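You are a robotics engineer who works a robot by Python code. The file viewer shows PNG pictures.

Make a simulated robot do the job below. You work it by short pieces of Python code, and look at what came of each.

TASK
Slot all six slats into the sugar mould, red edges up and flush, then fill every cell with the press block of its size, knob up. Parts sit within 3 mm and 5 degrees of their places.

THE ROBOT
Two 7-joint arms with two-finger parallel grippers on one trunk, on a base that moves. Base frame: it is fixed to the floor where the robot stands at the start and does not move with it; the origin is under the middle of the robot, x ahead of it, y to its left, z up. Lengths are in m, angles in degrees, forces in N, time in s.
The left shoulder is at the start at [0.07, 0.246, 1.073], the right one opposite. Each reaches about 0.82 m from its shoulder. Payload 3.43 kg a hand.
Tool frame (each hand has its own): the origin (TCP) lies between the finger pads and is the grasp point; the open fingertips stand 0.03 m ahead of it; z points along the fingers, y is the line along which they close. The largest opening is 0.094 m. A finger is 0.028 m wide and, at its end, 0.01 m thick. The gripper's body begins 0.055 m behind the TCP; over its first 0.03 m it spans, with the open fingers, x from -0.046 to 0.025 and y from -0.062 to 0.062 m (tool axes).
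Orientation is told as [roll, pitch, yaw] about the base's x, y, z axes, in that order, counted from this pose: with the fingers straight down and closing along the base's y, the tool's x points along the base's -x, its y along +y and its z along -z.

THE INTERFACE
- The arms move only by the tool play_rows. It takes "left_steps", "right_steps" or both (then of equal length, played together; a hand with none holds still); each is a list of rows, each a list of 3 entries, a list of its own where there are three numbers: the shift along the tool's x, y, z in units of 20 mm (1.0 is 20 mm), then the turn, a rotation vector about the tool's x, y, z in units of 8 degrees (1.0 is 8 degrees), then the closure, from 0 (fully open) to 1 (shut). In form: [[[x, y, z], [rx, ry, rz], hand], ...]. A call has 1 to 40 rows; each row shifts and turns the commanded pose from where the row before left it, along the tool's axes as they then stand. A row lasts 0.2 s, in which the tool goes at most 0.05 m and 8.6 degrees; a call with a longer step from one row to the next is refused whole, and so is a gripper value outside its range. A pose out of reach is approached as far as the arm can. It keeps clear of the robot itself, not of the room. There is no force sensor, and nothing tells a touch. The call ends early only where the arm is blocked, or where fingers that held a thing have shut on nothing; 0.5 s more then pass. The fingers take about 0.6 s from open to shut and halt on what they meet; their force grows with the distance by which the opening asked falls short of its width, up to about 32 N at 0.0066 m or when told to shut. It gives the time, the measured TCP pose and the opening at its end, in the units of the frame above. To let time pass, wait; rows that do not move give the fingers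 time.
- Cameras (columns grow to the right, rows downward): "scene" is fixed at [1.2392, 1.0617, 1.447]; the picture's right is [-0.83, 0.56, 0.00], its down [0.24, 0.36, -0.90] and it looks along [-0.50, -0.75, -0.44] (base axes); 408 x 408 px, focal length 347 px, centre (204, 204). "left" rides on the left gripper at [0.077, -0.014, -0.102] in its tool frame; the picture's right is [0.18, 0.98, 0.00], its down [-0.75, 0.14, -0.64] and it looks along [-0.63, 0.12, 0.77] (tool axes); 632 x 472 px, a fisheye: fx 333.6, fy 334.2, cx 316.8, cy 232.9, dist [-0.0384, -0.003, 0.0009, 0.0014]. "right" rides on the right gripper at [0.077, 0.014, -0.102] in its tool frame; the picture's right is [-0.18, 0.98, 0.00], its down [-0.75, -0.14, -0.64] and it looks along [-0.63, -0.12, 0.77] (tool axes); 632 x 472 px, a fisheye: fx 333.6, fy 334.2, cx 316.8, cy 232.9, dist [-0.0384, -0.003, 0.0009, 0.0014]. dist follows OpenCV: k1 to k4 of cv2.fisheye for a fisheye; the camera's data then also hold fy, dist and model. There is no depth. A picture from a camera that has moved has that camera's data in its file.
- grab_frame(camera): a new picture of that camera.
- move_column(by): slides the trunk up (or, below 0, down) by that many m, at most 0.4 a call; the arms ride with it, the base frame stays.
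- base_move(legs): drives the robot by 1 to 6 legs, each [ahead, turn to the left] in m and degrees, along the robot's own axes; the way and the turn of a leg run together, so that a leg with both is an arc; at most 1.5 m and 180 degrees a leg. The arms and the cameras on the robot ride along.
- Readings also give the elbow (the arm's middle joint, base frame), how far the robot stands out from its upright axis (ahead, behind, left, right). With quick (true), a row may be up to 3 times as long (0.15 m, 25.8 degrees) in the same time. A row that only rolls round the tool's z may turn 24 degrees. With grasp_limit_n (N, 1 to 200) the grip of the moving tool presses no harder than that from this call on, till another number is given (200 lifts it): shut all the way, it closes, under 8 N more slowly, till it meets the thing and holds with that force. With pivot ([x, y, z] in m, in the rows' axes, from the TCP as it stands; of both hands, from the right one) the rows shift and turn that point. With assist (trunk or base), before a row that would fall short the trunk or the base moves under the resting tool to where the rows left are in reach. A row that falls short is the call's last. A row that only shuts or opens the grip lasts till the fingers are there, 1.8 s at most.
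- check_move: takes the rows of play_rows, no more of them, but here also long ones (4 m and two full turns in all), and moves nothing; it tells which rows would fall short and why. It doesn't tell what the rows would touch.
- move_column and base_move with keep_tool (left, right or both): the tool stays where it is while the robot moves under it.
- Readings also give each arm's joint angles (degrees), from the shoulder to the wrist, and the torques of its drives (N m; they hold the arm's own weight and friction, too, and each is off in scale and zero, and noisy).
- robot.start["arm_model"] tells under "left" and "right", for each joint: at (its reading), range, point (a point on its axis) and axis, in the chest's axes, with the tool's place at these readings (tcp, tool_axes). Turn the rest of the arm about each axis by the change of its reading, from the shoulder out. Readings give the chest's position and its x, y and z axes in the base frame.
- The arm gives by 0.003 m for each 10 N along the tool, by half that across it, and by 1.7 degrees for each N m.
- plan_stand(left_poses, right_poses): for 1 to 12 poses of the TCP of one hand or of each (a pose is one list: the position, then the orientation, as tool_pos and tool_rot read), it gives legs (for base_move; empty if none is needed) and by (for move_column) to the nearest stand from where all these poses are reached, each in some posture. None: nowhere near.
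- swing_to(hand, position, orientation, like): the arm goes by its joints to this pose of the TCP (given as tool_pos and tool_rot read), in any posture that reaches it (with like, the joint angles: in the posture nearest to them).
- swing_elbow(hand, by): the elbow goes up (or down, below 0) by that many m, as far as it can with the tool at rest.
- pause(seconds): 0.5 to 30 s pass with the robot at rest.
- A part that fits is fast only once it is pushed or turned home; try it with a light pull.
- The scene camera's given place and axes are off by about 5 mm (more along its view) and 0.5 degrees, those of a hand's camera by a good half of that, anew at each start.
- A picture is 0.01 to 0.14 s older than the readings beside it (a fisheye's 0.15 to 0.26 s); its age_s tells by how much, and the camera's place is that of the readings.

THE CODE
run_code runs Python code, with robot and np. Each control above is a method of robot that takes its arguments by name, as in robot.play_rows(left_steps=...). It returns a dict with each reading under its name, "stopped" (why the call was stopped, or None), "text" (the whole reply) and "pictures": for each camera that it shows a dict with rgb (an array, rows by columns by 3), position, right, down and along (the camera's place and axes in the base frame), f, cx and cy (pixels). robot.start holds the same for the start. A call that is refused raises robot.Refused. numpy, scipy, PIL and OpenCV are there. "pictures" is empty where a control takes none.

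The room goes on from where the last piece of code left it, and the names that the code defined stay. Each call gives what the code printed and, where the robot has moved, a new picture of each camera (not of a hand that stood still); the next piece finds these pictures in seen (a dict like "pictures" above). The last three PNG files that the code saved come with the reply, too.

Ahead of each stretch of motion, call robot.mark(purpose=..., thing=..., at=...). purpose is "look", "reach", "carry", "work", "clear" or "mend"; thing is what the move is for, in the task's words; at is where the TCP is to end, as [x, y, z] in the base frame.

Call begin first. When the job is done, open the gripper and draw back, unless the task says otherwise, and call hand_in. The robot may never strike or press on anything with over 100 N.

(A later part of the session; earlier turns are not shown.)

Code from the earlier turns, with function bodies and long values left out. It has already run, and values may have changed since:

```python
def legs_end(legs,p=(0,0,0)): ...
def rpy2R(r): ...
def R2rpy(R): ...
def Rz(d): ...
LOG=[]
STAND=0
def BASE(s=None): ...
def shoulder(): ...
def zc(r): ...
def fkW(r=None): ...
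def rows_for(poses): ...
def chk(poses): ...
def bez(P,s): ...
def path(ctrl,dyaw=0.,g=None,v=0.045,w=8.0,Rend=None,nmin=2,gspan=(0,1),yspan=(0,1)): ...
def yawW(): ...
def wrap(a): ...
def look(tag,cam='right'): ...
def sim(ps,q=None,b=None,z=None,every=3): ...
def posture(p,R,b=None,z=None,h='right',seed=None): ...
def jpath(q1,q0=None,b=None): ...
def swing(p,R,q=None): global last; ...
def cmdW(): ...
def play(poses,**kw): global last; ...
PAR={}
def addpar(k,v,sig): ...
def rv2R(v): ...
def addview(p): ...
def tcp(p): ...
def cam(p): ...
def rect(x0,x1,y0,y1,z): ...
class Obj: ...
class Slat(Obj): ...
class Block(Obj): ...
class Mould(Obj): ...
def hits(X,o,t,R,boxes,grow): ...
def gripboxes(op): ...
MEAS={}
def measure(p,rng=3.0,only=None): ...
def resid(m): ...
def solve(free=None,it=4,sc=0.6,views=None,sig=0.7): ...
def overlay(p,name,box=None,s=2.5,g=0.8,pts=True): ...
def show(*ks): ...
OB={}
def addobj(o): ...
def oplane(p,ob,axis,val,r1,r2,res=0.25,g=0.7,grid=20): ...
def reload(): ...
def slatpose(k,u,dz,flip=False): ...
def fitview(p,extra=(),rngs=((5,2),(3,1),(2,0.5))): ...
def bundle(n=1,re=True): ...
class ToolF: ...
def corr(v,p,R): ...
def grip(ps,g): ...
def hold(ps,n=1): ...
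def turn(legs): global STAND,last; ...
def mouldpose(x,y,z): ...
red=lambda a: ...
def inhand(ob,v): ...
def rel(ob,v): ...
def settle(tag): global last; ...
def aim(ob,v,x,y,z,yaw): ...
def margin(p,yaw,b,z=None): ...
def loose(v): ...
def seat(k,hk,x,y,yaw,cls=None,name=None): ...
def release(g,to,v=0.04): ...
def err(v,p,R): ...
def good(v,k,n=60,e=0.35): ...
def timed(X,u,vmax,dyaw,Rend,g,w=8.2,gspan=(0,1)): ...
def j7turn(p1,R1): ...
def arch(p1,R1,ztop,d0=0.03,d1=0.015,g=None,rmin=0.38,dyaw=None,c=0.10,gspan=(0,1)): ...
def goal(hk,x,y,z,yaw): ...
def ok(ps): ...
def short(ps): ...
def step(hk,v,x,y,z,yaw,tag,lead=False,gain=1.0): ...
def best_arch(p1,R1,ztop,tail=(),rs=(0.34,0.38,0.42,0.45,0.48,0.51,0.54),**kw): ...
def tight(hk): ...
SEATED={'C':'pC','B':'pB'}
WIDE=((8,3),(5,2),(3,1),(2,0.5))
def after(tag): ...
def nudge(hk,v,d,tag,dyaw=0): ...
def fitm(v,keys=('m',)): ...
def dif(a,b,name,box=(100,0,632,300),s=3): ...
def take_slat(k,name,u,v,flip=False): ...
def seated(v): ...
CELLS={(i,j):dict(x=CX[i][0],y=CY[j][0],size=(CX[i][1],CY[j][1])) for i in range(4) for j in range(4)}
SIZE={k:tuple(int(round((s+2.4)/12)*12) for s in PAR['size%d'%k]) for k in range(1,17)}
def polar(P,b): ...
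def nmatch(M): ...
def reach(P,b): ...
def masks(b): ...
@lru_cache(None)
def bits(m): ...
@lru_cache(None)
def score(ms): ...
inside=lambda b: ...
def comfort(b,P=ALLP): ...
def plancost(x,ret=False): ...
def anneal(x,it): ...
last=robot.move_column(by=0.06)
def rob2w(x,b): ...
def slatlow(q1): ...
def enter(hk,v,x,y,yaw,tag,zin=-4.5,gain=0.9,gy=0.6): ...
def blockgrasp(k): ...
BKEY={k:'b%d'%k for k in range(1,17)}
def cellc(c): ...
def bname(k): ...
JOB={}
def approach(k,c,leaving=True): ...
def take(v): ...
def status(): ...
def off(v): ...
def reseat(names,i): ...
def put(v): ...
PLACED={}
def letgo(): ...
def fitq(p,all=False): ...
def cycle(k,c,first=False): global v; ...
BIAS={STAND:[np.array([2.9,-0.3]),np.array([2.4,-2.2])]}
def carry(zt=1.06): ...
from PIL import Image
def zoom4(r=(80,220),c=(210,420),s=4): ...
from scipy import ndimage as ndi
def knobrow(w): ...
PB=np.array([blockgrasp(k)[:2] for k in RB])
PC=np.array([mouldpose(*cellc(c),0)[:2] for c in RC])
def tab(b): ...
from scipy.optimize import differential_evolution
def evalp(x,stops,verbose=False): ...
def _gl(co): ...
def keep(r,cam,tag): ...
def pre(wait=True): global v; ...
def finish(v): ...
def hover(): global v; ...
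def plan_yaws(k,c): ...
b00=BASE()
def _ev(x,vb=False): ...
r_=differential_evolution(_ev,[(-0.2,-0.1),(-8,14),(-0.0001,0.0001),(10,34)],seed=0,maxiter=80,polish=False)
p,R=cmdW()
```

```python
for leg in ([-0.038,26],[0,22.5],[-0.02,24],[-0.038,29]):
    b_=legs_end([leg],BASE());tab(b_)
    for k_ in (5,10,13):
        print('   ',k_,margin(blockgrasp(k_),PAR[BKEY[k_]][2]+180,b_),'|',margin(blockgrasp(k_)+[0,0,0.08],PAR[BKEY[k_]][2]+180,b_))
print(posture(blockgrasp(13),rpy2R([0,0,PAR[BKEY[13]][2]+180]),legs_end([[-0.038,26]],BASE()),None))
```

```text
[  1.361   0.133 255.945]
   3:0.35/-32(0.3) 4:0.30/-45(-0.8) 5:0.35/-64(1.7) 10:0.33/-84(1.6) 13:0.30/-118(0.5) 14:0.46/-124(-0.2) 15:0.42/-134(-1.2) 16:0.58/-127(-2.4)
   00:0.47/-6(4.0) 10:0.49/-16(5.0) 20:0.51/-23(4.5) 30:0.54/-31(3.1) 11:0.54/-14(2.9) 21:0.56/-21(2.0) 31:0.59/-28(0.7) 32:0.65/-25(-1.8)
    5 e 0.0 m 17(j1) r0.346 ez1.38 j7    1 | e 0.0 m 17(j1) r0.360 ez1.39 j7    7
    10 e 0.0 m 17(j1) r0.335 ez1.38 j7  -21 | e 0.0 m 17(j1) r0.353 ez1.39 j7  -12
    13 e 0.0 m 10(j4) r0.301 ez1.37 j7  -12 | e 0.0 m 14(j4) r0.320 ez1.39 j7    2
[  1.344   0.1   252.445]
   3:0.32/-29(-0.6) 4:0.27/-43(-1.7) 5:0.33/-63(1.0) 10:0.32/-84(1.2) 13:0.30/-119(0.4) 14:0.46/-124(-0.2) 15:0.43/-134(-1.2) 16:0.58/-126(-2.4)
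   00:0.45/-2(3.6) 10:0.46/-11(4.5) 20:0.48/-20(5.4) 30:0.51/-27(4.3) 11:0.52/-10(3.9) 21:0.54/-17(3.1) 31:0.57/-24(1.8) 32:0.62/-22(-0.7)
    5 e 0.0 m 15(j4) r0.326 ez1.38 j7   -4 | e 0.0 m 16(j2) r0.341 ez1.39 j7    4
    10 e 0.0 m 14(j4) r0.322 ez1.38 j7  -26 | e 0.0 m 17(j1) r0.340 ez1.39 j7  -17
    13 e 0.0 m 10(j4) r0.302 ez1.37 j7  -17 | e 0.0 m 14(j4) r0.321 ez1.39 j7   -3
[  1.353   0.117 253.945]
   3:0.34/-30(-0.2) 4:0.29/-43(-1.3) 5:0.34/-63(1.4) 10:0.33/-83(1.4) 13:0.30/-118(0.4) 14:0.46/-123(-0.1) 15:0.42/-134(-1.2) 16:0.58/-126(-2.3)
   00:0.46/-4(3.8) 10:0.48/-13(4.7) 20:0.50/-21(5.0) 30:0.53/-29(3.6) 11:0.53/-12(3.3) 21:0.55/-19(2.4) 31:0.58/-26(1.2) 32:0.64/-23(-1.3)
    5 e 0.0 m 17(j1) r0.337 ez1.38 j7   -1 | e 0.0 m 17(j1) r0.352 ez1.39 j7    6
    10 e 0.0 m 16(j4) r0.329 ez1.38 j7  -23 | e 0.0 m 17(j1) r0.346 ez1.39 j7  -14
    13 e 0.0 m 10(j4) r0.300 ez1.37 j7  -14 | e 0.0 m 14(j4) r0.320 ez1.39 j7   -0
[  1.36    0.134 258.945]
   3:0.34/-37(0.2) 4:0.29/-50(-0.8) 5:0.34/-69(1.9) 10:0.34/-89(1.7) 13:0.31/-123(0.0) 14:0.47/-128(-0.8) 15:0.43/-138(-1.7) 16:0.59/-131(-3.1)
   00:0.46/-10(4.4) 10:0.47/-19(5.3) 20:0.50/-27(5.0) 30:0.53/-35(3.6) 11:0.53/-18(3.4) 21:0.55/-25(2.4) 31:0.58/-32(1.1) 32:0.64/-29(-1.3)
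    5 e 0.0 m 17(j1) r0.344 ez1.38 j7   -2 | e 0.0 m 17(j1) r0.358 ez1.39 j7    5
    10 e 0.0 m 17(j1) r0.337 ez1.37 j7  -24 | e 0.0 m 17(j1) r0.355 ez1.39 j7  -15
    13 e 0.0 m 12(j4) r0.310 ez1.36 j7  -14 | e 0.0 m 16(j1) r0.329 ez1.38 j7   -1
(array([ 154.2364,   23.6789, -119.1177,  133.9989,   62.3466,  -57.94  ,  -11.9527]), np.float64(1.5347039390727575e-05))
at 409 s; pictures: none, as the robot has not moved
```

```python
def carry(zt=1.06,d0=0.045):
    k,c,hk,cy=JOB['k'],JOB['c'],JOB['hk'],JOB['cy'];x,y=cellc(c);bi=np.mean(BIAS[STAND][-3:],0) if STAND in BIAS else np.zeros(2)
    p1,R1=goal(hk,x-bi[0],y-bi[1],9,cy);pe,_=goal(hk,x,y,-36,cy);d=JOB['d']+wrap(R2rpy(R1)[2]-yawW()-JOB['d'])
    ps=best_arch(p1,R1,zt+0.005,[(pe,R1,1),(p1,R1,1)],d0=d0,d1=0.012,dyaw=d,c=0.08);assert ps
    print('knob clearance mm',knobclear(ps,hk,k));assert knobclear(ps,hk,k)>6
    robot.mark(purpose='carry',thing=bname(k)+', to its cell',at=pe.tolist());play(ps);v=hover();BIAS.setdefault(STAND,[]).append(off(v)[:2]+bi);return v
def knobclear(ps,hk,k):
    K=np.array([mouldpose(*cellc(c_),0) for c_,_ in PLACED.values()]);hl,hw=np.array(SIZE[k])/2e3;best=1
    for (pa,Ra,_),(pb,Rb,_) in zip(ps[:-1],ps[1:]):
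        for t in np.linspace(0,1,6):
            p=pa*(1-t)+pb*t;yw=R2rpy(Ra if t<0.5 else Rb)[2]-JOB['off'];L=(K-p)@Rz(yw)
            dh=np.hypot(np.maximum(np.abs(L[:,0])-hl,0),np.maximum(np.abs(L[:,1])-hw,0))-0.008;dz=p[2]-0.071-0.983
            best=min(best,np.hypot(np.maximum(dh,0),max(dz,0)).min())
    return round(best*1e3,1)
print(SIZE[5],PAR['blk'])
letgo();v=approach(5,(1,1),True);v=take(v)
p,R=cmdW();robot.mark(purpose='carry',thing=bname(5)+', to its cell',at=goal('h5',*cellc((1,1)),-36,JOB['cy'])[0].tolist())
play(path([p+[0,0,0.05],p+[-0.015,-0.01,0.095]],v=0.035))
b0_=BASE()[2];turn([[-0.038,26.5]]);print(last['stopped']);tab(BASE());JOB['d']-=BASE()[2]-b0_
assert not last['stopped']
BIAS[STAND]=[np.array([-1.5,-1.5])]
v=carry(d0=0.001);overlay(v,'m.png');v=put(v)
```

```text
(60, 48) [27.2442  7.4152 27.7001  0.4753]
  t 409.3 cmd [ 0.7936 -0.2775  0.9845] fk-cmd [ 1.   3.7 -1.8] q [125, 0, 13, 59, 11, -79, 10] open 0.0316 zc 1.131  
block 5 cell (1, 1) turn 13 then 77, j7 -39 -72
arch rmin 0.38 12 rows [(0.34, False), (0.38, False)]
  t 412.4 cmd [0.7674 0.0529 0.9987] fk-cmd [ 0.6  3.2 -0.1] q [168, 13, -23, 117, 5, -54, -41] open 0.0316 zc 1.131  
pre 0.23 [ 0.06 -0.14 -0.26] [ 0.88  0.02  0.03 -0.01 -0.02 -0.01]
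    {'b5': (134, 0.41)}
target in tool [-1.66 -1.83 35.01] [0.04 0.   0.33]
  t 414.0 cmd [0.7656 0.0513 0.9637] fk-cmd [ 0.6  3.5 -0.1] q [162, 15, -22, 118, 2, -48, -42] open 0.0316 zc 1.131  
  t 414.5 cmd [0.7656 0.0513 0.9637] fk-cmd [ 0.4  3.3 -0.1] q [162, 15, -22, 118, 2, -48, -42] open 0.0136 zc 1.131  
    {'b5': (124, 0.75)}
in hand [  0.84  -0.35 -68.29  -0.08  -0.07  90.12]
  t 416.0 cmd [0.7506 0.0413 1.0587] fk-cmd [0.7 3.9 0.3] q [170, 10, -23, 109, 12, -67, -39] open 0.0136 zc 1.131  
base [  1.3619   0.1337 256.8662]
  t 418.0 cmd [ 0.8592 -0.1872  1.0587] fk-cmd [-1.5  3.7  0.2] q [170, 10, -23, 109, 12, -67, -39] open 0.0136 zc 1.131  
None
[  1.362   0.134 256.866]
   3:0.35/-34(0.3) 4:0.30/-47(-0.8) 5:0.35/-65(1.8) 10:0.34/-86(1.7) 13:0.30/-119(0.4) 14:0.46/-125(-0.4) 15:0.42/-135(-1.4) 16:0.58/-128(-2.6)
   00:0.47/-8(4.2) 10:0.48/-17(5.1) 20:0.50/-25(4.6) 30:0.54/-32(3.2) 11:0.54/-15(3.0) 21:0.56/-22(2.1) 31:0.59/-29(0.8) 32:0.64/-27(-1.7)
arch rmin 0.38 9 rows [(0.34, False), (0.38, False)]
knob clearance mm 5.1
Traceback (most recent call last):
  File "code113", line 22, in <module>
    v=carry(d0=0.001);overlay(v,'m.png');v=put(v)
  File "code113", line 5, in carry
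    print('knob clearance mm',knobclear(ps,hk,k));assert knobclear(ps,hk,k)>6
                                                         ^^^^^^^^^^^^^^^^^^^^
AssertionError
at 418 s; pictures: scene, right, left
```

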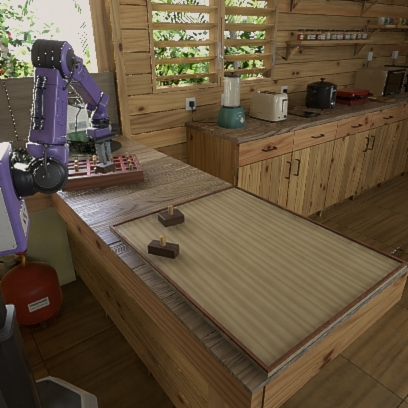

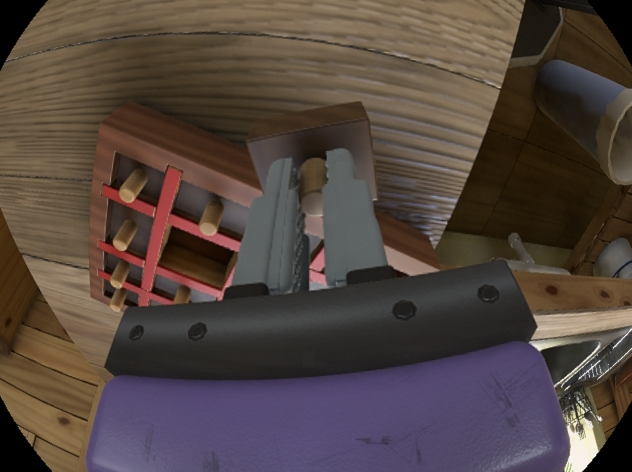

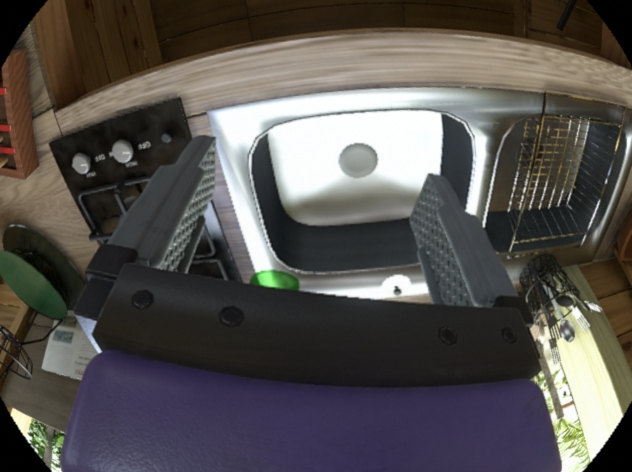

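```python
def knobclear(ps,hk,k):
    K=np.array([mouldpose(*cellc(c_),0) for c_,_ in PLACED.values()]);hl,hw=np.array(SIZE[k])/2e3;best=1
    for (pa,Ra,_),(pb,Rb,_) in zip(ps[:-1],ps[1:]):
        for t in np.linspace(0,1,6):
            p=pa*(1-t)+pb*t;yw=R2rpy(Ra if t<0.5 else Rb)[2]-JOB['off'];L=(K-p)@Rz(yw)
            dh=np.hypot(np.maximum(np.abs(L[:,0])-hl,0),np.maximum(np.abs(L[:,1])-hw,0))-0.008;dz=p[2]-0.071-0.972
            best=min(best,np.hypot(np.maximum(dh,0),max(dz,0)).min())
    return round(best*1e3,1)
v=carry(d0=0.001);overlay(v,'m.png');v=put(v)
```

```text
arch rmin 0.38 9 rows [(0.34, False), (0.38, False)]
knob clearance mm 15.1
  t 420.4 cmd [ 0.8457 -0.3553  1.0271] fk-cmd [-0.9  3.9 -0.2] q [138, 20, 1, 69, 7, -81, -71] open 0.0136 zc 1.131  
    {'m': (253, 0.28), 'h5': (125, 0.52)}
h5 [  0.76   0.03 -68.22  -0.12  -0.04  90.72] +- [0.14 0.11 0.25 0.19 0.28 0.4 ]
hover 0.22 [ 3.05 -1.4   8.68 -0.03 -0.12  0.53] [ 1.04 -0.61  0.24  0.01  0.01  0.08]
  t 421.8 cmd [ 0.8481 -0.3572  1.0207] fk-cmd [-1.6  3.7  0.7] q [138, 20, 1, 69, 7, -80, -71] open 0.0136 zc 1.131  
>> rim5 0.27 [-22.78 -23.71   2.66   0.    -0.08 -90.3 ]
   off [ 0.75  0.1   2.66  0.   -0.08 -0.3 ]
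  t 423.4 cmd [ 0.8487 -0.3573  1.0135] fk-cmd [-1.7  4.4  0.4] q [137, 20, 1, 70, 6, -79, -71] open 0.0136 zc 1.131  
>> in5 0.28 [-22.9  -24.26  -4.5   -0.03  -0.21 -90.06]
   off [ 0.64 -0.45 -4.5  -0.03 -0.21 -0.06] slip px -3.03 dtq [ 0.33 -0.2   0.01 -0.14 -0.02  0.   -0.01]
NOT HOME
at 424 s; pictures: scene, right, m.png
```

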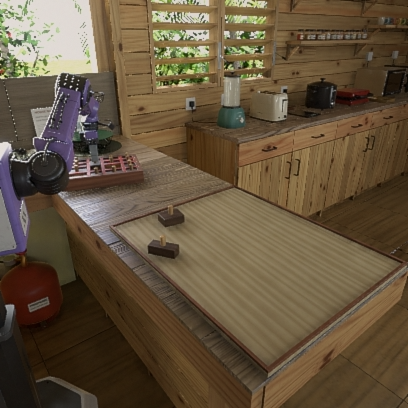

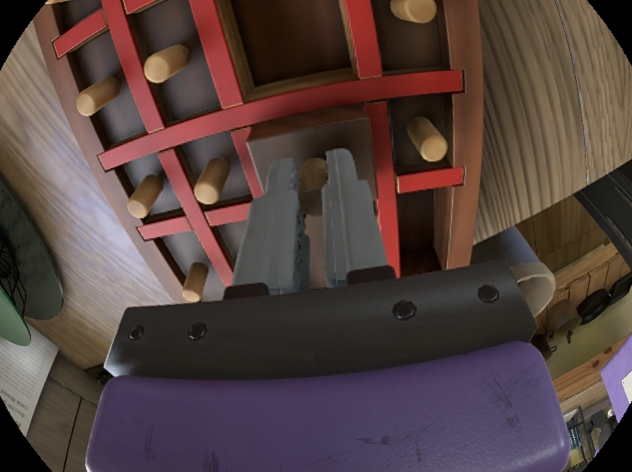

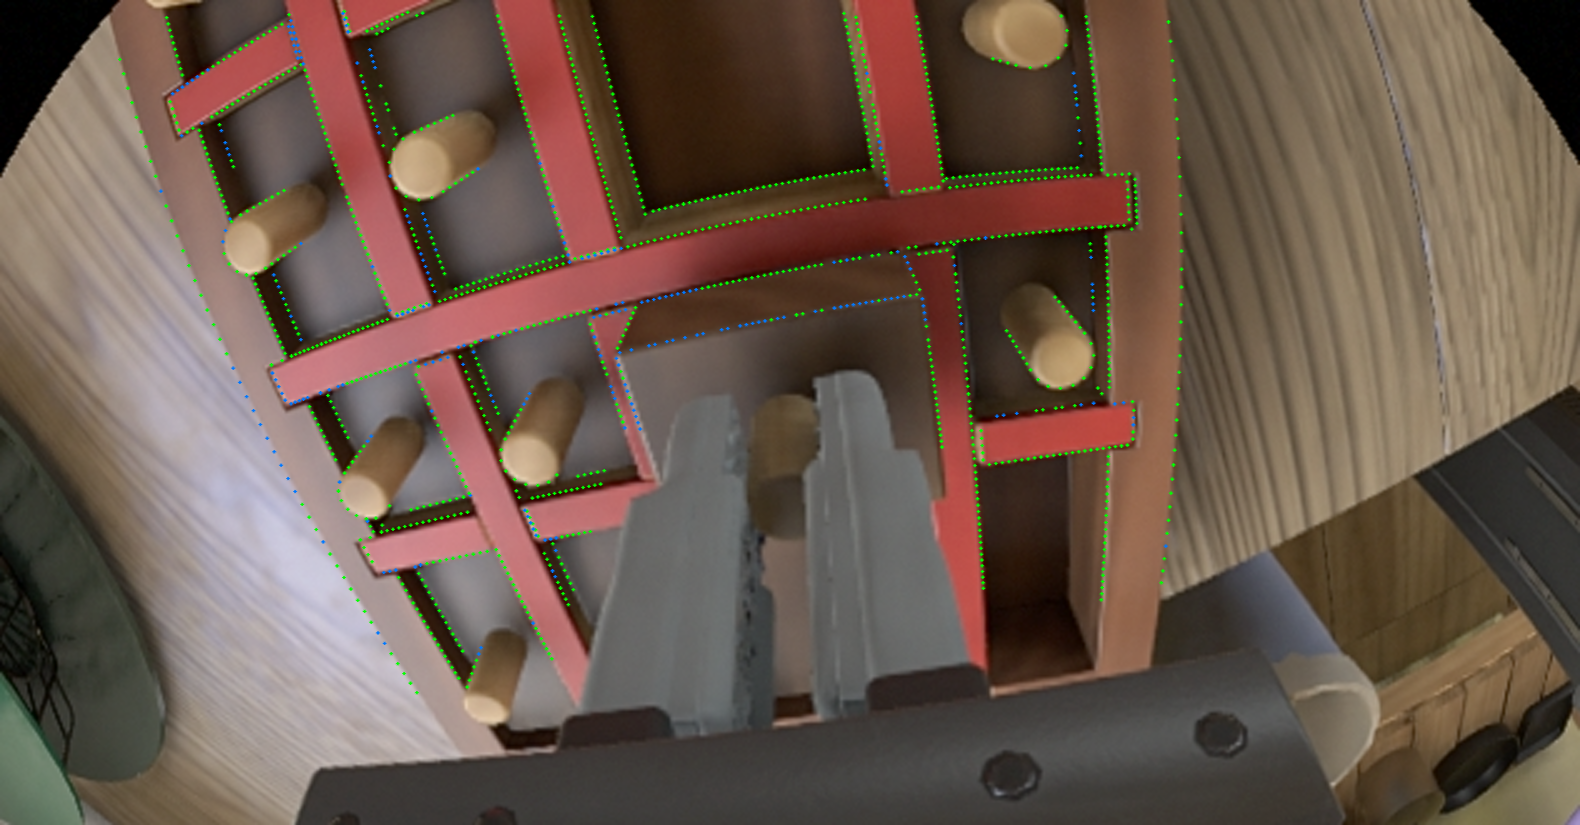

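```python
fitq(v);zoom4()
```

```text
{'m': (242, 0.3), 'h5': (88, 0.74)}
grip5 154 [12.32 -5.56  1.43 -4.02  0.02 -0.05  0.07]
hover5 155 [21.61 -4.4   2.52 -5.01 -0.02 -0.03  0.06]
rim5 156 [21.85 -3.78  2.54 -4.99 -0.03 -0.04  0.03]
in5 157 [22.18 -3.98  2.55 -5.13 -0.05 -0.04  0.02]
at 424 s; pictures: z.png
```

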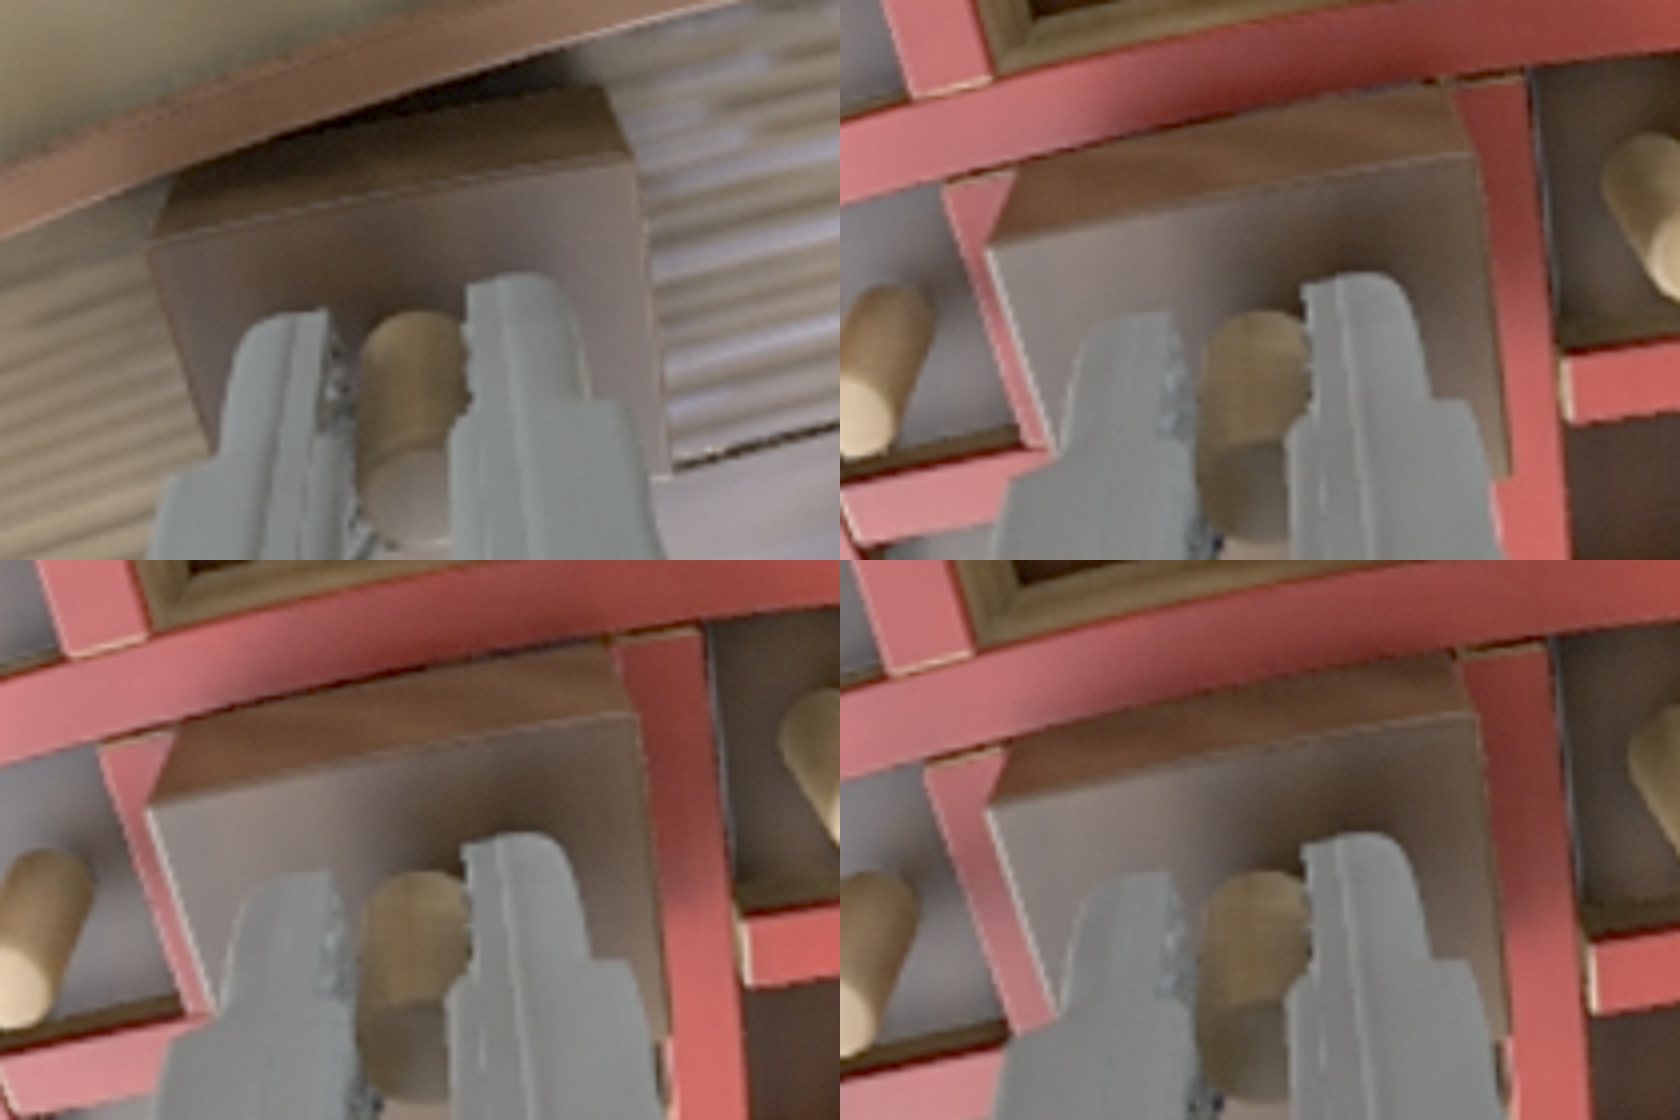

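```python
def knobrow(w):
    s=np.log(w['rgb'][144:166,308:320,:2].astype(float).mean((1,2))+5);g=np.gradient(ndi.gaussian_filter1d(s,0.8));i=int(np.argmax(g[1:-1]))+1
    return 144+i+0.5*(g[i-1]-g[i+1])/(g[i-1]-2*g[i]+g[i+1])
print([round(float(knobrow(w)),2) for w in LOG[-4:]]);BIAS[STAND].pop(0)
v=finish(v)
if JOB['home']: cycle(10,(2,1))
```

```text
[157.63, 157.39, 157.43, 157.41]
   off [ 0.64 -0.45 -4.5  -0.03 -0.21 -0.06] slip px -0.02 dtq [ 0.33 -0.2   0.01 -0.14 -0.02  0.   -0.01]
  t 425.0 cmd [ 0.8491 -0.3574  0.982 ] fk-cmd [-2.6  3.5  1.3] q [134, 20, 1, 71, 4, -74, -73] open 0.0136 zc 1.131  
>> home5 0.3 [-22.72 -23.18 -34.84   0.08   0.16 -89.84]
   off [  0.81   0.62 -34.84   0.08   0.16   0.16] dtq [-0.69 -0.05 -0.09  0.56  0.02  0.09  0.03]
    {'m': (210, 0.29), 'h5': (27, 0.55)}
HOME
  t 426.5 cmd [ 0.8491 -0.3574  0.982 ] fk-cmd [-3.5  3.3 -0.8] q [134, 20, 1, 70, 4, -74, -73] open 0.0314 zc 1.131  
block 10 cell (2, 1) turn -77 then -13, j7 -98 10
arch rmin 0.38 16 rows [(0.34, False), (0.38, False)]
  t 430.3 cmd [0.7749 0.1725 1.0107] fk-cmd [-1.7  3.9 -0.9] q [152, 9, -92, 125, 52, -62, -109] open 0.0314 zc 1.131  
pre 0.18 [-0.02  0.06 -0.01] [ 0.49 -0.8  -0.02 -0.02 -0.01 -0.  ]
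    {'b10': (158, 0.37)}
target in tool [-2.51  0.81 34.13] [ 0.02 -0.46 -0.04]
  t 431.9 cmd [0.7757 0.1702 0.9766] fk-cmd [-1.3  5.2  0.5] q [153, 13, -89, 126, 52, -55, -112] open 0.0314 zc 1.131  
  t 432.4 cmd [0.7757 0.1702 0.9766] fk-cmd [-1.3  5.2  0.5] q [153, 13, -89, 126, 52, -55, -112] open 0.0138 zc 1.131  
    {'b10': (167, 0.33)}
in hand [  1.12  -0.11 -70.13  -0.18   0.34  90.03]
arch rmin 0.38 17 rows [(0.34, False), (0.38, False)]
knob clearance mm 15.8
  t 436.4 cmd [ 0.7807 -0.3366  1.029 ] fk-cmd [-0.6  3.9 -1.2] q [122, -3, -51, 62, 72, -93, -12] open 0.0138 zc 1.131  
    {'m': (335, 0.19), 'h10': (166, 0.34)}
h10 [  1.14  -0.25 -70.14  -0.19   0.31  89.93] +- [0.12 0.1  0.21 0.19 0.26 0.21]
hover 0.23 [-0.93  0.32  7.4   0.12 -0.23 -0.19] [ 0.04 -0.75 -0.01  0.01  0.04 -0.09]
  t 437.5 cmd [ 0.7803 -0.3361  1.0238] fk-cmd [-0.5  3.2 -0.5] q [121, -3, -51, 62, 72, -92, -12] open 0.0138 zc 1.131  
>> rim10 0.24 [ 48.6  -23.68   3.09   0.24   0.24 179.82]
   off [ 0.42 -0.08  3.09  0.24  0.24 -0.18]
  t 439.0 cmd [ 0.7806 -0.3362  1.0162] fk-cmd [-1.6  3.3 -1. ] q [120, -3, -50, 62, 72, -91, -12] open 0.0138 zc 1.131  
>> in10 0.25 [ 48.65 -23.2   -4.57   0.21   0.26 179.81]
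   off [ 0.47  0.41 -4.57  0.21  0.26 -0.19] slip px 0.03 dtq [ 0.13 -0.09  0.05  0.05  0.05  0.09  0.04]
  t 440.7 cmd [ 0.7807 -0.3357  0.9848] fk-cmd [-2.3  4.7  0. ] q [118, -4, -51, 64, 74, -87, -16] open 0.0138 zc 1.131  
>> home10 0.31 [  49.51  -24.28  -34.7    -0.2     0.17 -179.9 ]
   off [  1.33  -0.67 -34.7   -0.2    0.17   0.1 ] dtq [-2.64  0.92  0.44  0.76 -0.08 -0.11  0.07]
    {'m': (311, 0.2), 'h10': (41, 0.24)}
HOME
at 441 s; pictures: scene, right, m.png
```

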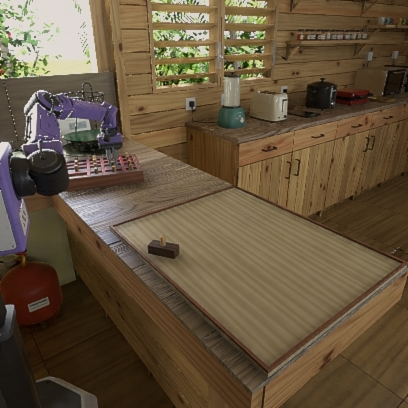

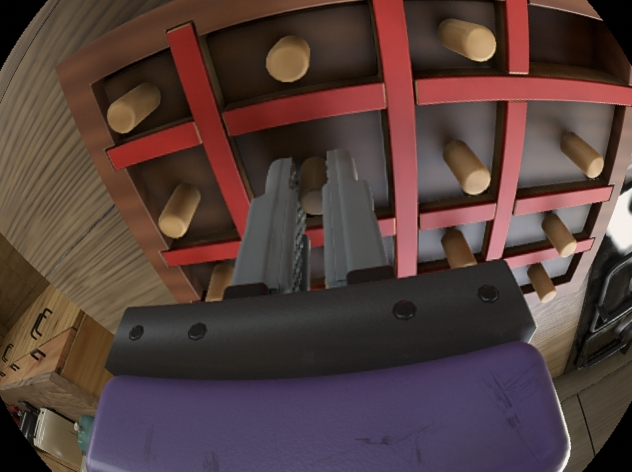

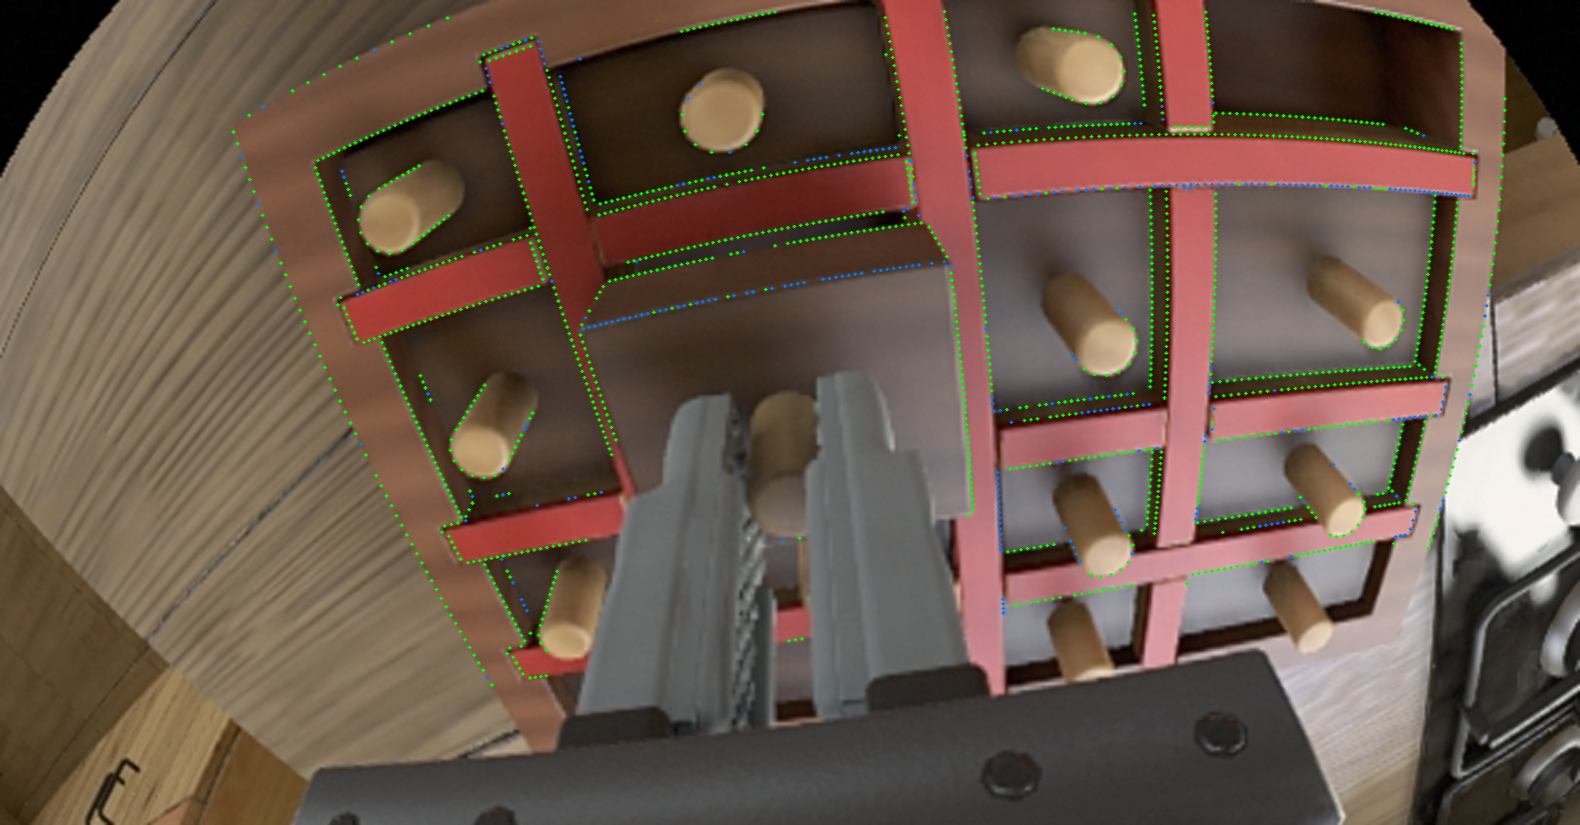

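```python
cycle(13,(0,0))
```

```text
t 441.8 cmd [ 0.7807 -0.3357  0.9848] fk-cmd [-2.2  4.4 -0.9] q [118, -4, -51, 64, 74, -87, -16] open 0.0315 zc 1.131  
block 13 cell (0, 0) turn -38 then 38, j7 -107 -1
arch rmin 0.38 19 rows [(0.34, False), (0.38, False)]
  t 446.3 cmd [0.8831 0.3261 1.0107] fk-cmd [0.  4.2 2.1] q [157, 18, -124, 132, 54, -62, -94] open 0.0315 zc 1.131  
pre 0.25 [-0.07 -0.05 -0.15] [ 0.89 -0.59  0.36 -0.01 -0.01 -0.  ]
    {'b13': (169, 0.41)}
target in tool [-3.61  2.15 37.82] [ 0.07 -0.42  0.16]
  t 448.0 cmd [0.8818 0.3222 0.9729] fk-cmd [0.3 4.8 1.7] q [154, 26, -120, 134, 65, -59, -104] open 0.0315 zc 1.131  
  t 448.5 cmd [0.8818 0.3222 0.9729] fk-cmd [-0.1  4.3  1.4] q [154, 26, -120, 134, 65, -59, -103] open 0.0134 zc 1.131  
    {'b13': (179, 0.47)}
in hand [ -0.85  -0.09 -68.07   0.33   0.27  90.37]
arch rmin 0.38 21 rows [(0.34, False), (0.38, False)]
knob clearance mm 17.1
  t 453.7 cmd [ 0.9409 -0.3219  1.0269] fk-cmd [-2.1  4.1  0.3] q [147, -11, -20, 92, 42, -72, 0] open 0.0134 zc 1.131  
    {'m': (404, 0.19), 'h13': (173, 0.43)}
h13 [ -1.02   0.04 -67.85   0.34   0.4   90.27] +- [0.12 0.1  0.21 0.19 0.23 0.23]
hover 0.22 [ 0.72  0.3   9.28  0.33 -0.15 -0.05] [ 0.09 -0.59 -0.16  0.03 -0.04  0.02]
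  t 455.0 cmd [ 0.9419 -0.3215  1.0199] fk-cmd [-0.7  4.4 -0.7] q [147, -11, -19, 93, 42, -70, 0] open 0.0134 zc 1.131  
>> rim13 0.22 [-103.7   -83.97    2.02   -0.1     0.04  179.84]
   off [-1.95 -0.11  2.02 -0.1   0.04 -0.16]
  t 456.7 cmd [ 0.9404 -0.3212  1.0133] fk-cmd [-0.9  4.4 -0.8] q [146, -11, -19, 93, 42, -68, -1] open 0.0134 zc 1.131  
>> in13 0.25 [-101.79  -83.91   -4.23   -0.14   -0.01  179.75]
   off [-0.04 -0.06 -4.23 -0.14 -0.01 -0.25] slip px -0.01 dtq [-0.03  0.01  0.09  0.39 -0.07  0.    0.01]
  t 458.4 cmd [ 0.9403 -0.3214  0.9816] fk-cmd [-1.5  3.6  0.7] q [143, -10, -19, 94, 41, -64, -3] open 0.0134 zc 1.131  
>> home13 0.27 [-100.63  -83.44  -34.84   -0.1    -0.08  179.77]
   off [  1.12   0.41 -34.84  -0.1   -0.08  -0.23] dtq [-0.53  0.08 -0.1   1.06 -0.25 -0.06 -0.03]
    {'m': (417, 0.23), 'h13': (41, 0.26)}
HOME
at 459 s; pictures: scene, right, m.png
```

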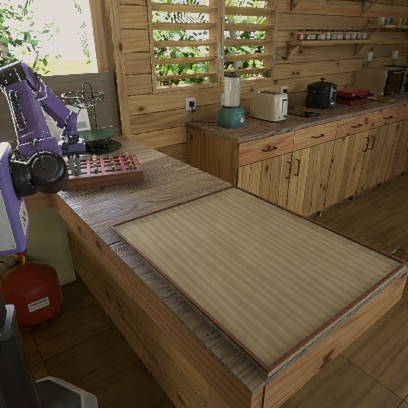

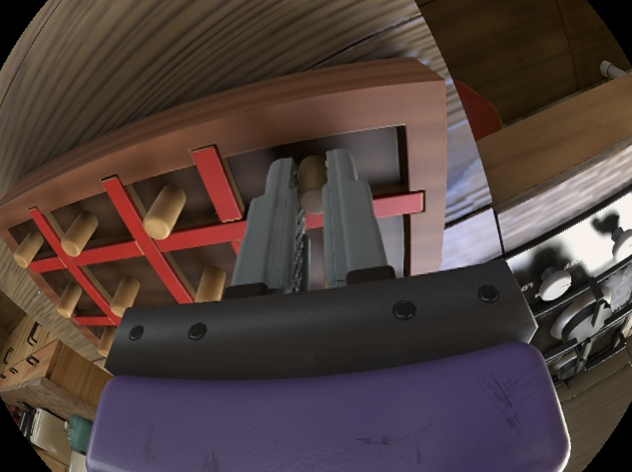

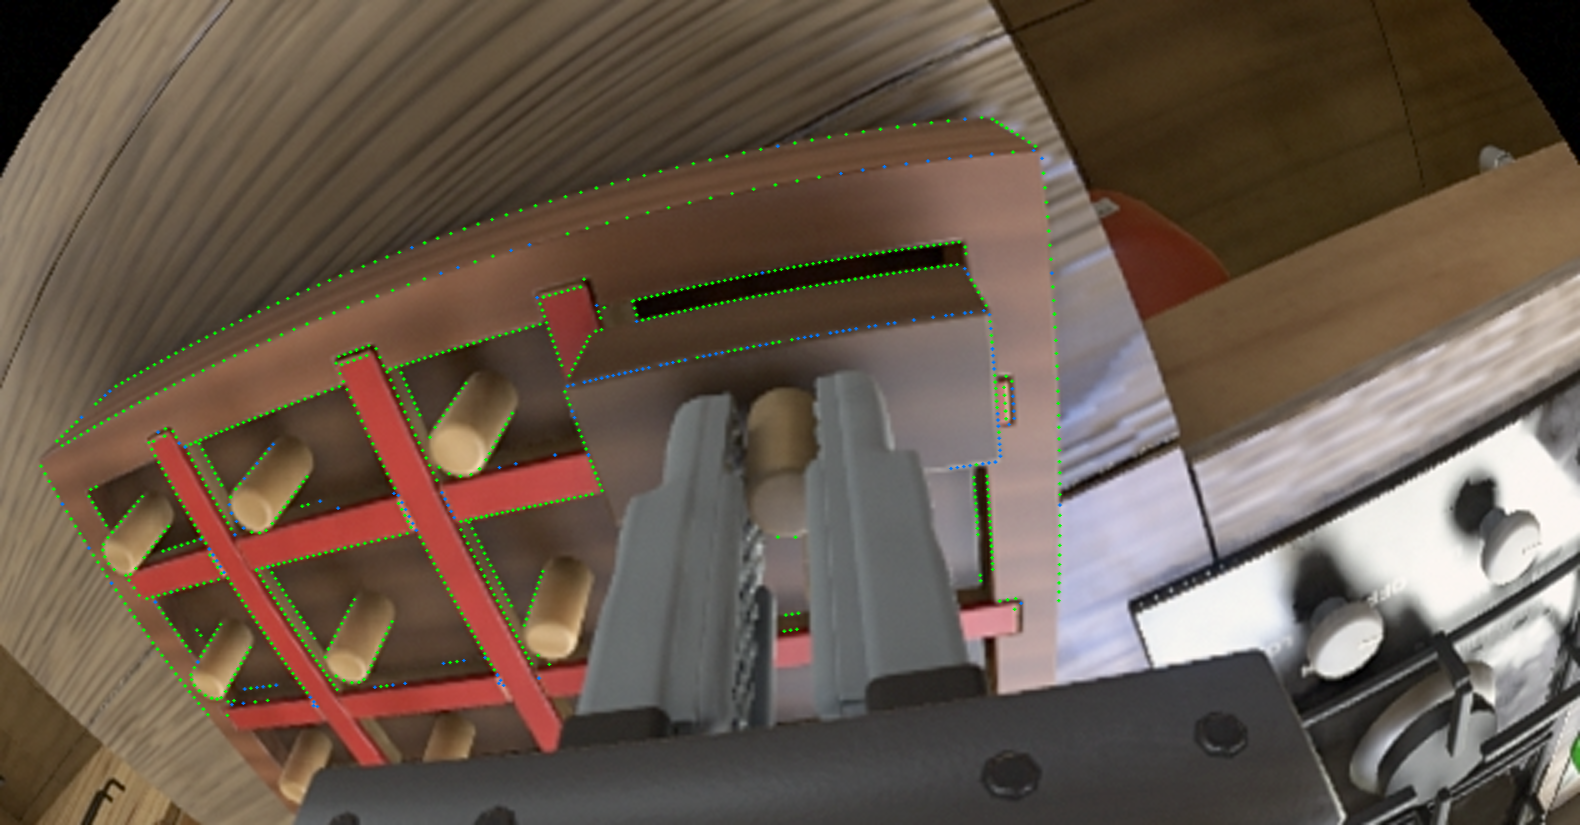

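```python
p,R=cmdW();pe_=np.array([0.86,-0.325,1.17])
letgo()
ps=path([p+[0,0,0.08],p+[0,0,0.15],pe_],v=0.04)
ps=[(a_,R_,float(np.interp(a_[2]-p[2],[0.05,0.16],[0.66,0]))) for a_,R_,_ in ps]
print([(a_.round(3).tolist(),round(g_,2)) for a_,_,g_ in ps]);s_=short(ps);print(s_);assert not s_
robot.mark(purpose='clear',thing='sugar mould',at=pe_.tolist());play(ps)
reseat('CBEFDA',len(LOG));v=settle('final');fitview(v,(),WIDE)
keys_=list(SEATED.values())+['p%d'%k_ for k_ in PLACED];print(fitview(v,keys_,((2,0.7),(2,0.5))));fitq(v,all=True);seated(v)
for k_,(c_,cy_) in sorted(PLACED.items(),key=lambda t:t[1]):
    r_=rel(OB['p%d'%k_],v);print(k_,c_,SIZE[k_],CELLS[c_]['size'],(r_[:2]-cellc(c_)).round(1),r_[2:5].round(1),round(float((r_[5]-cy_+90)%180-90),1))
overlay(v,'r.png')
Image.fromarray(((v['rgb'][0:260,130:480]/255)**0.7*255).astype(np.uint8)).resize((1400,1040),Image.BICUBIC).save('z.png')
```

```text
t 459.7 cmd [ 0.9403 -0.3214  0.9816] fk-cmd [-2.1  3.7  0.8] q [143, -11, -19, 94, 41, -64, -3] open 0.0316 zc 1.131  
[([0.94, -0.321, 1.0], 0.66), ([0.939, -0.321, 1.036], 0.63), ([0.934, -0.322, 1.075], 0.4), ([0.922, -0.322, 1.113], 0.17), ([0.898, -0.323, 1.145], 0.0), ([0.873, -0.324, 1.163], 0.0), ([0.86, -0.325, 1.17], 0.0)]

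  t 461.7 cmd [ 0.86  -0.325  1.17 ] fk-cmd [-2.5  2.8  0.3] q [148, 1, -24, 66, 43, -102, 12] open 0.0937 zc 1.131  
0.22060962289706884
    {'m': (258, 0.22), 'p2': (38, 0.28), 'p6': (37, 0.25), 'p1': (24, 0.17), 'p7': (24, 0.28), 'p8': (16, 0.26), 'p9': (60, 0.22), 'p12': (18, 0.35), 'p16': (22, 0.17), 'p15': (17, 0.17), 'p3': (8, 0.16), 'p4': (23, 0.14), 'p5': (14, 0.18), 'p10': (31, 0.19), 'p13': (23, 0.09), 'pC_171': (156, 0.14), 'pB_171': (111, 0.71), 'pE_171': (210, 0.15), 'pF_171': (132, 0.2), 'pD_171': (99, 0.16), 'pA_171': (151, 0.22)}
{'C': [0.2, 12.4, -34.8, 0.0, -0.0, 0.2], 'B': [-53.3, -0.5, -34.7, 0.0, -0.0, 89.9], 'E': [0.2, -59.7, -34.8, 0.1, -0.0, 0.2], 'F': [90.6, 0.0, -34.7, 0.3, -0.0, 90.0], 'D': [0.2, 60.2, -34.7, -0.1, -0.0, 0.2], 'A': [6.7, 0.4, -34.7, 0.1, 0.0, 90.0]}
13 (0, 0) (84, 36) (84, 36) [0.8 0.6] [-35.1   0.   -0.1] -0.0
9 (0, 1) (84, 60) (84, 60) [0.6 0.1] [-34.8   0.1  -0.2] -0.3
12 (0, 2) (84, 36) (84, 36) [0.9 0.2] [-34.9  -0.3  -0.1] 0.0
8 (0, 3) (84, 36) (84, 36) [-0.5  0.3] [-35.2   0.3   0.3] -0.0
3 (1, 0) (48, 36) (48, 36) [ 0.8 -0.4] [-35.2  -0.1   0. ] 0.2
5 (1, 1) (60, 48) (48, 60) [0.7 0.4] [-34.9   0.1  -0.1] -0.1
1 (1, 2) (48, 36) (48, 36) [-0.9 -0.2] [-35.2  -0.2   0.2] 0.0
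7 (1, 3) (48, 36) (48, 36) [ 0.4 -0.2] [-34.9  -0.2   0.1] 0.2
4 (2, 0) (72, 36) (72, 36) [-0.5  0. ] [-34.8   0.1  -0. ] -0.0
10 (2, 1) (72, 60) (72, 60) [ 0.4 -0.9] [-34.6  -0.    0. ] 0.3
2 (2, 2) (72, 36) (72, 36) [-0.8 -0.5] [-35.1   0.1   0.2] 0.2
6 (2, 3) (72, 36) (72, 36) [-0.8  0.4] [-35.    0.    0.2] -0.1
15 (3, 0) (48, 36) (48, 36) [-0.7  0.8] [-34.8   0.1  -0.3] -0.1
16 (3, 1) (60, 48) (48, 60) [-0.6 -1.2] [-34.9   0.    0.2] -0.3
14 (3, 2) (48, 36) (48, 36) [ 0.2 -0.8] [-34.9  -0.1   0. ] -0.5
11 (3, 3) (48, 36) (48, 36) [0.3 0.3] [-35.   0.  -0.] 0.0
at 462 s; pictures: scene, right, r.png, z.png
```

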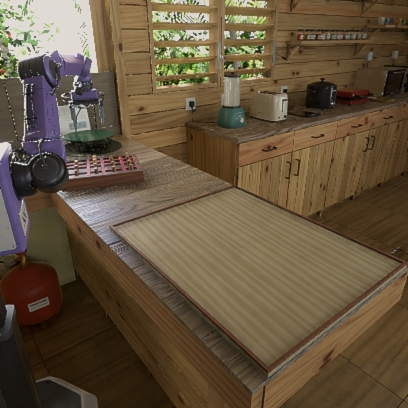

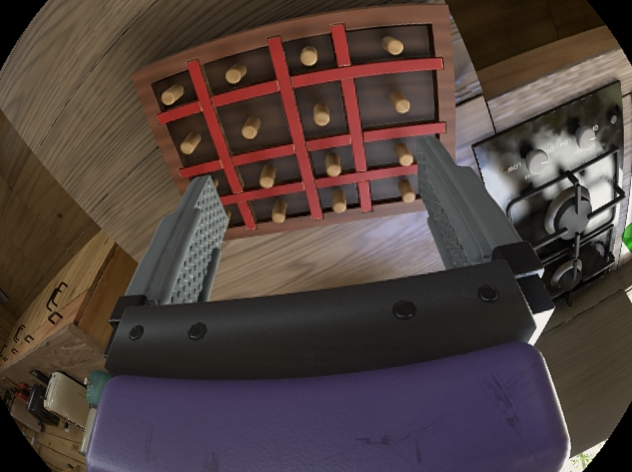

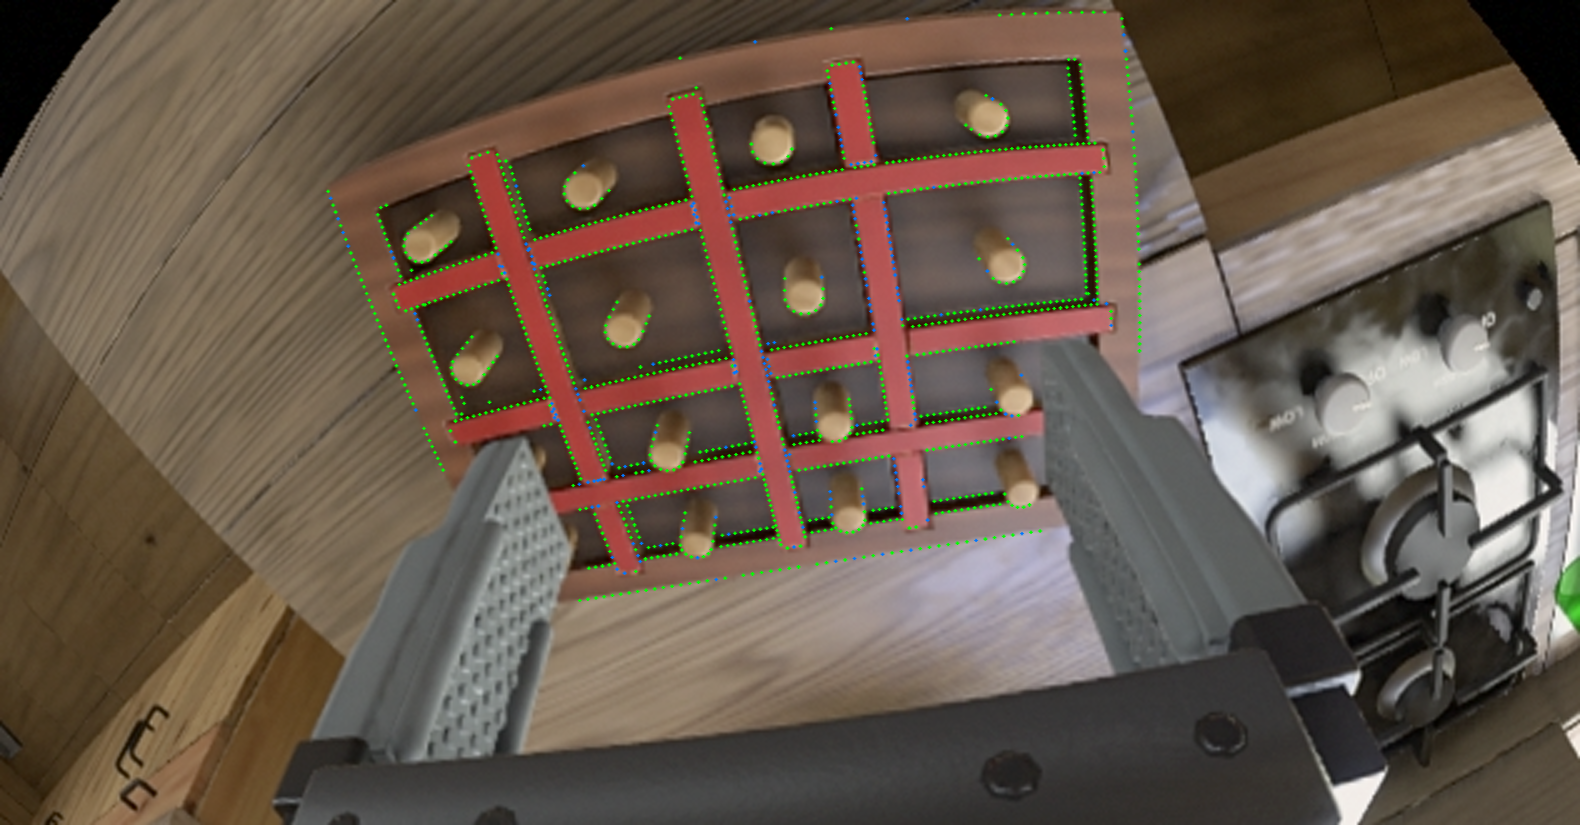

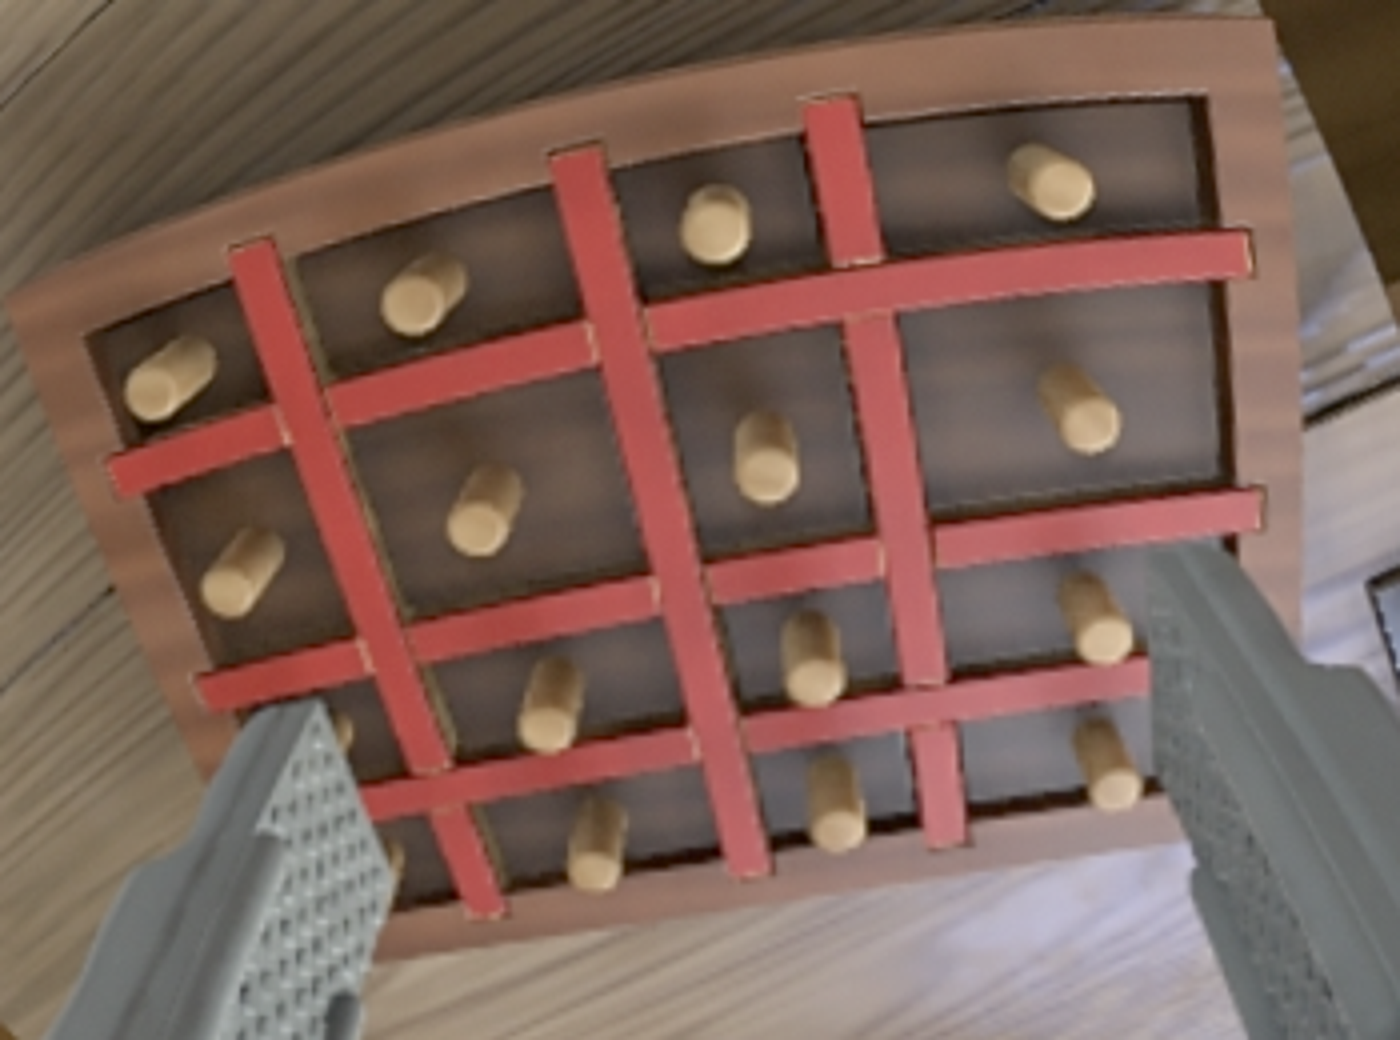

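```python
s0=[w for w in LOG if w['cam']=='scene'][0]['rgb'];s1=robot.grab_frame(camera='scene')['pictures']['scene']['rgb']
Image.fromarray(np.hstack([s0,s1])).resize((1632,816),Image.BICUBIC).save('s.png')
for k_ in (11,14): print(k_,[LOG[i_]['tag'] for (i_,key_) in MEAS if key_=='p%d'%k_][-4:])
```

```text
11 ['hover14', 'rim14', 'in14', 'home14']
14 ['hover10', 'rim10', 'in10']
at 462 s; pictures: s.png
```

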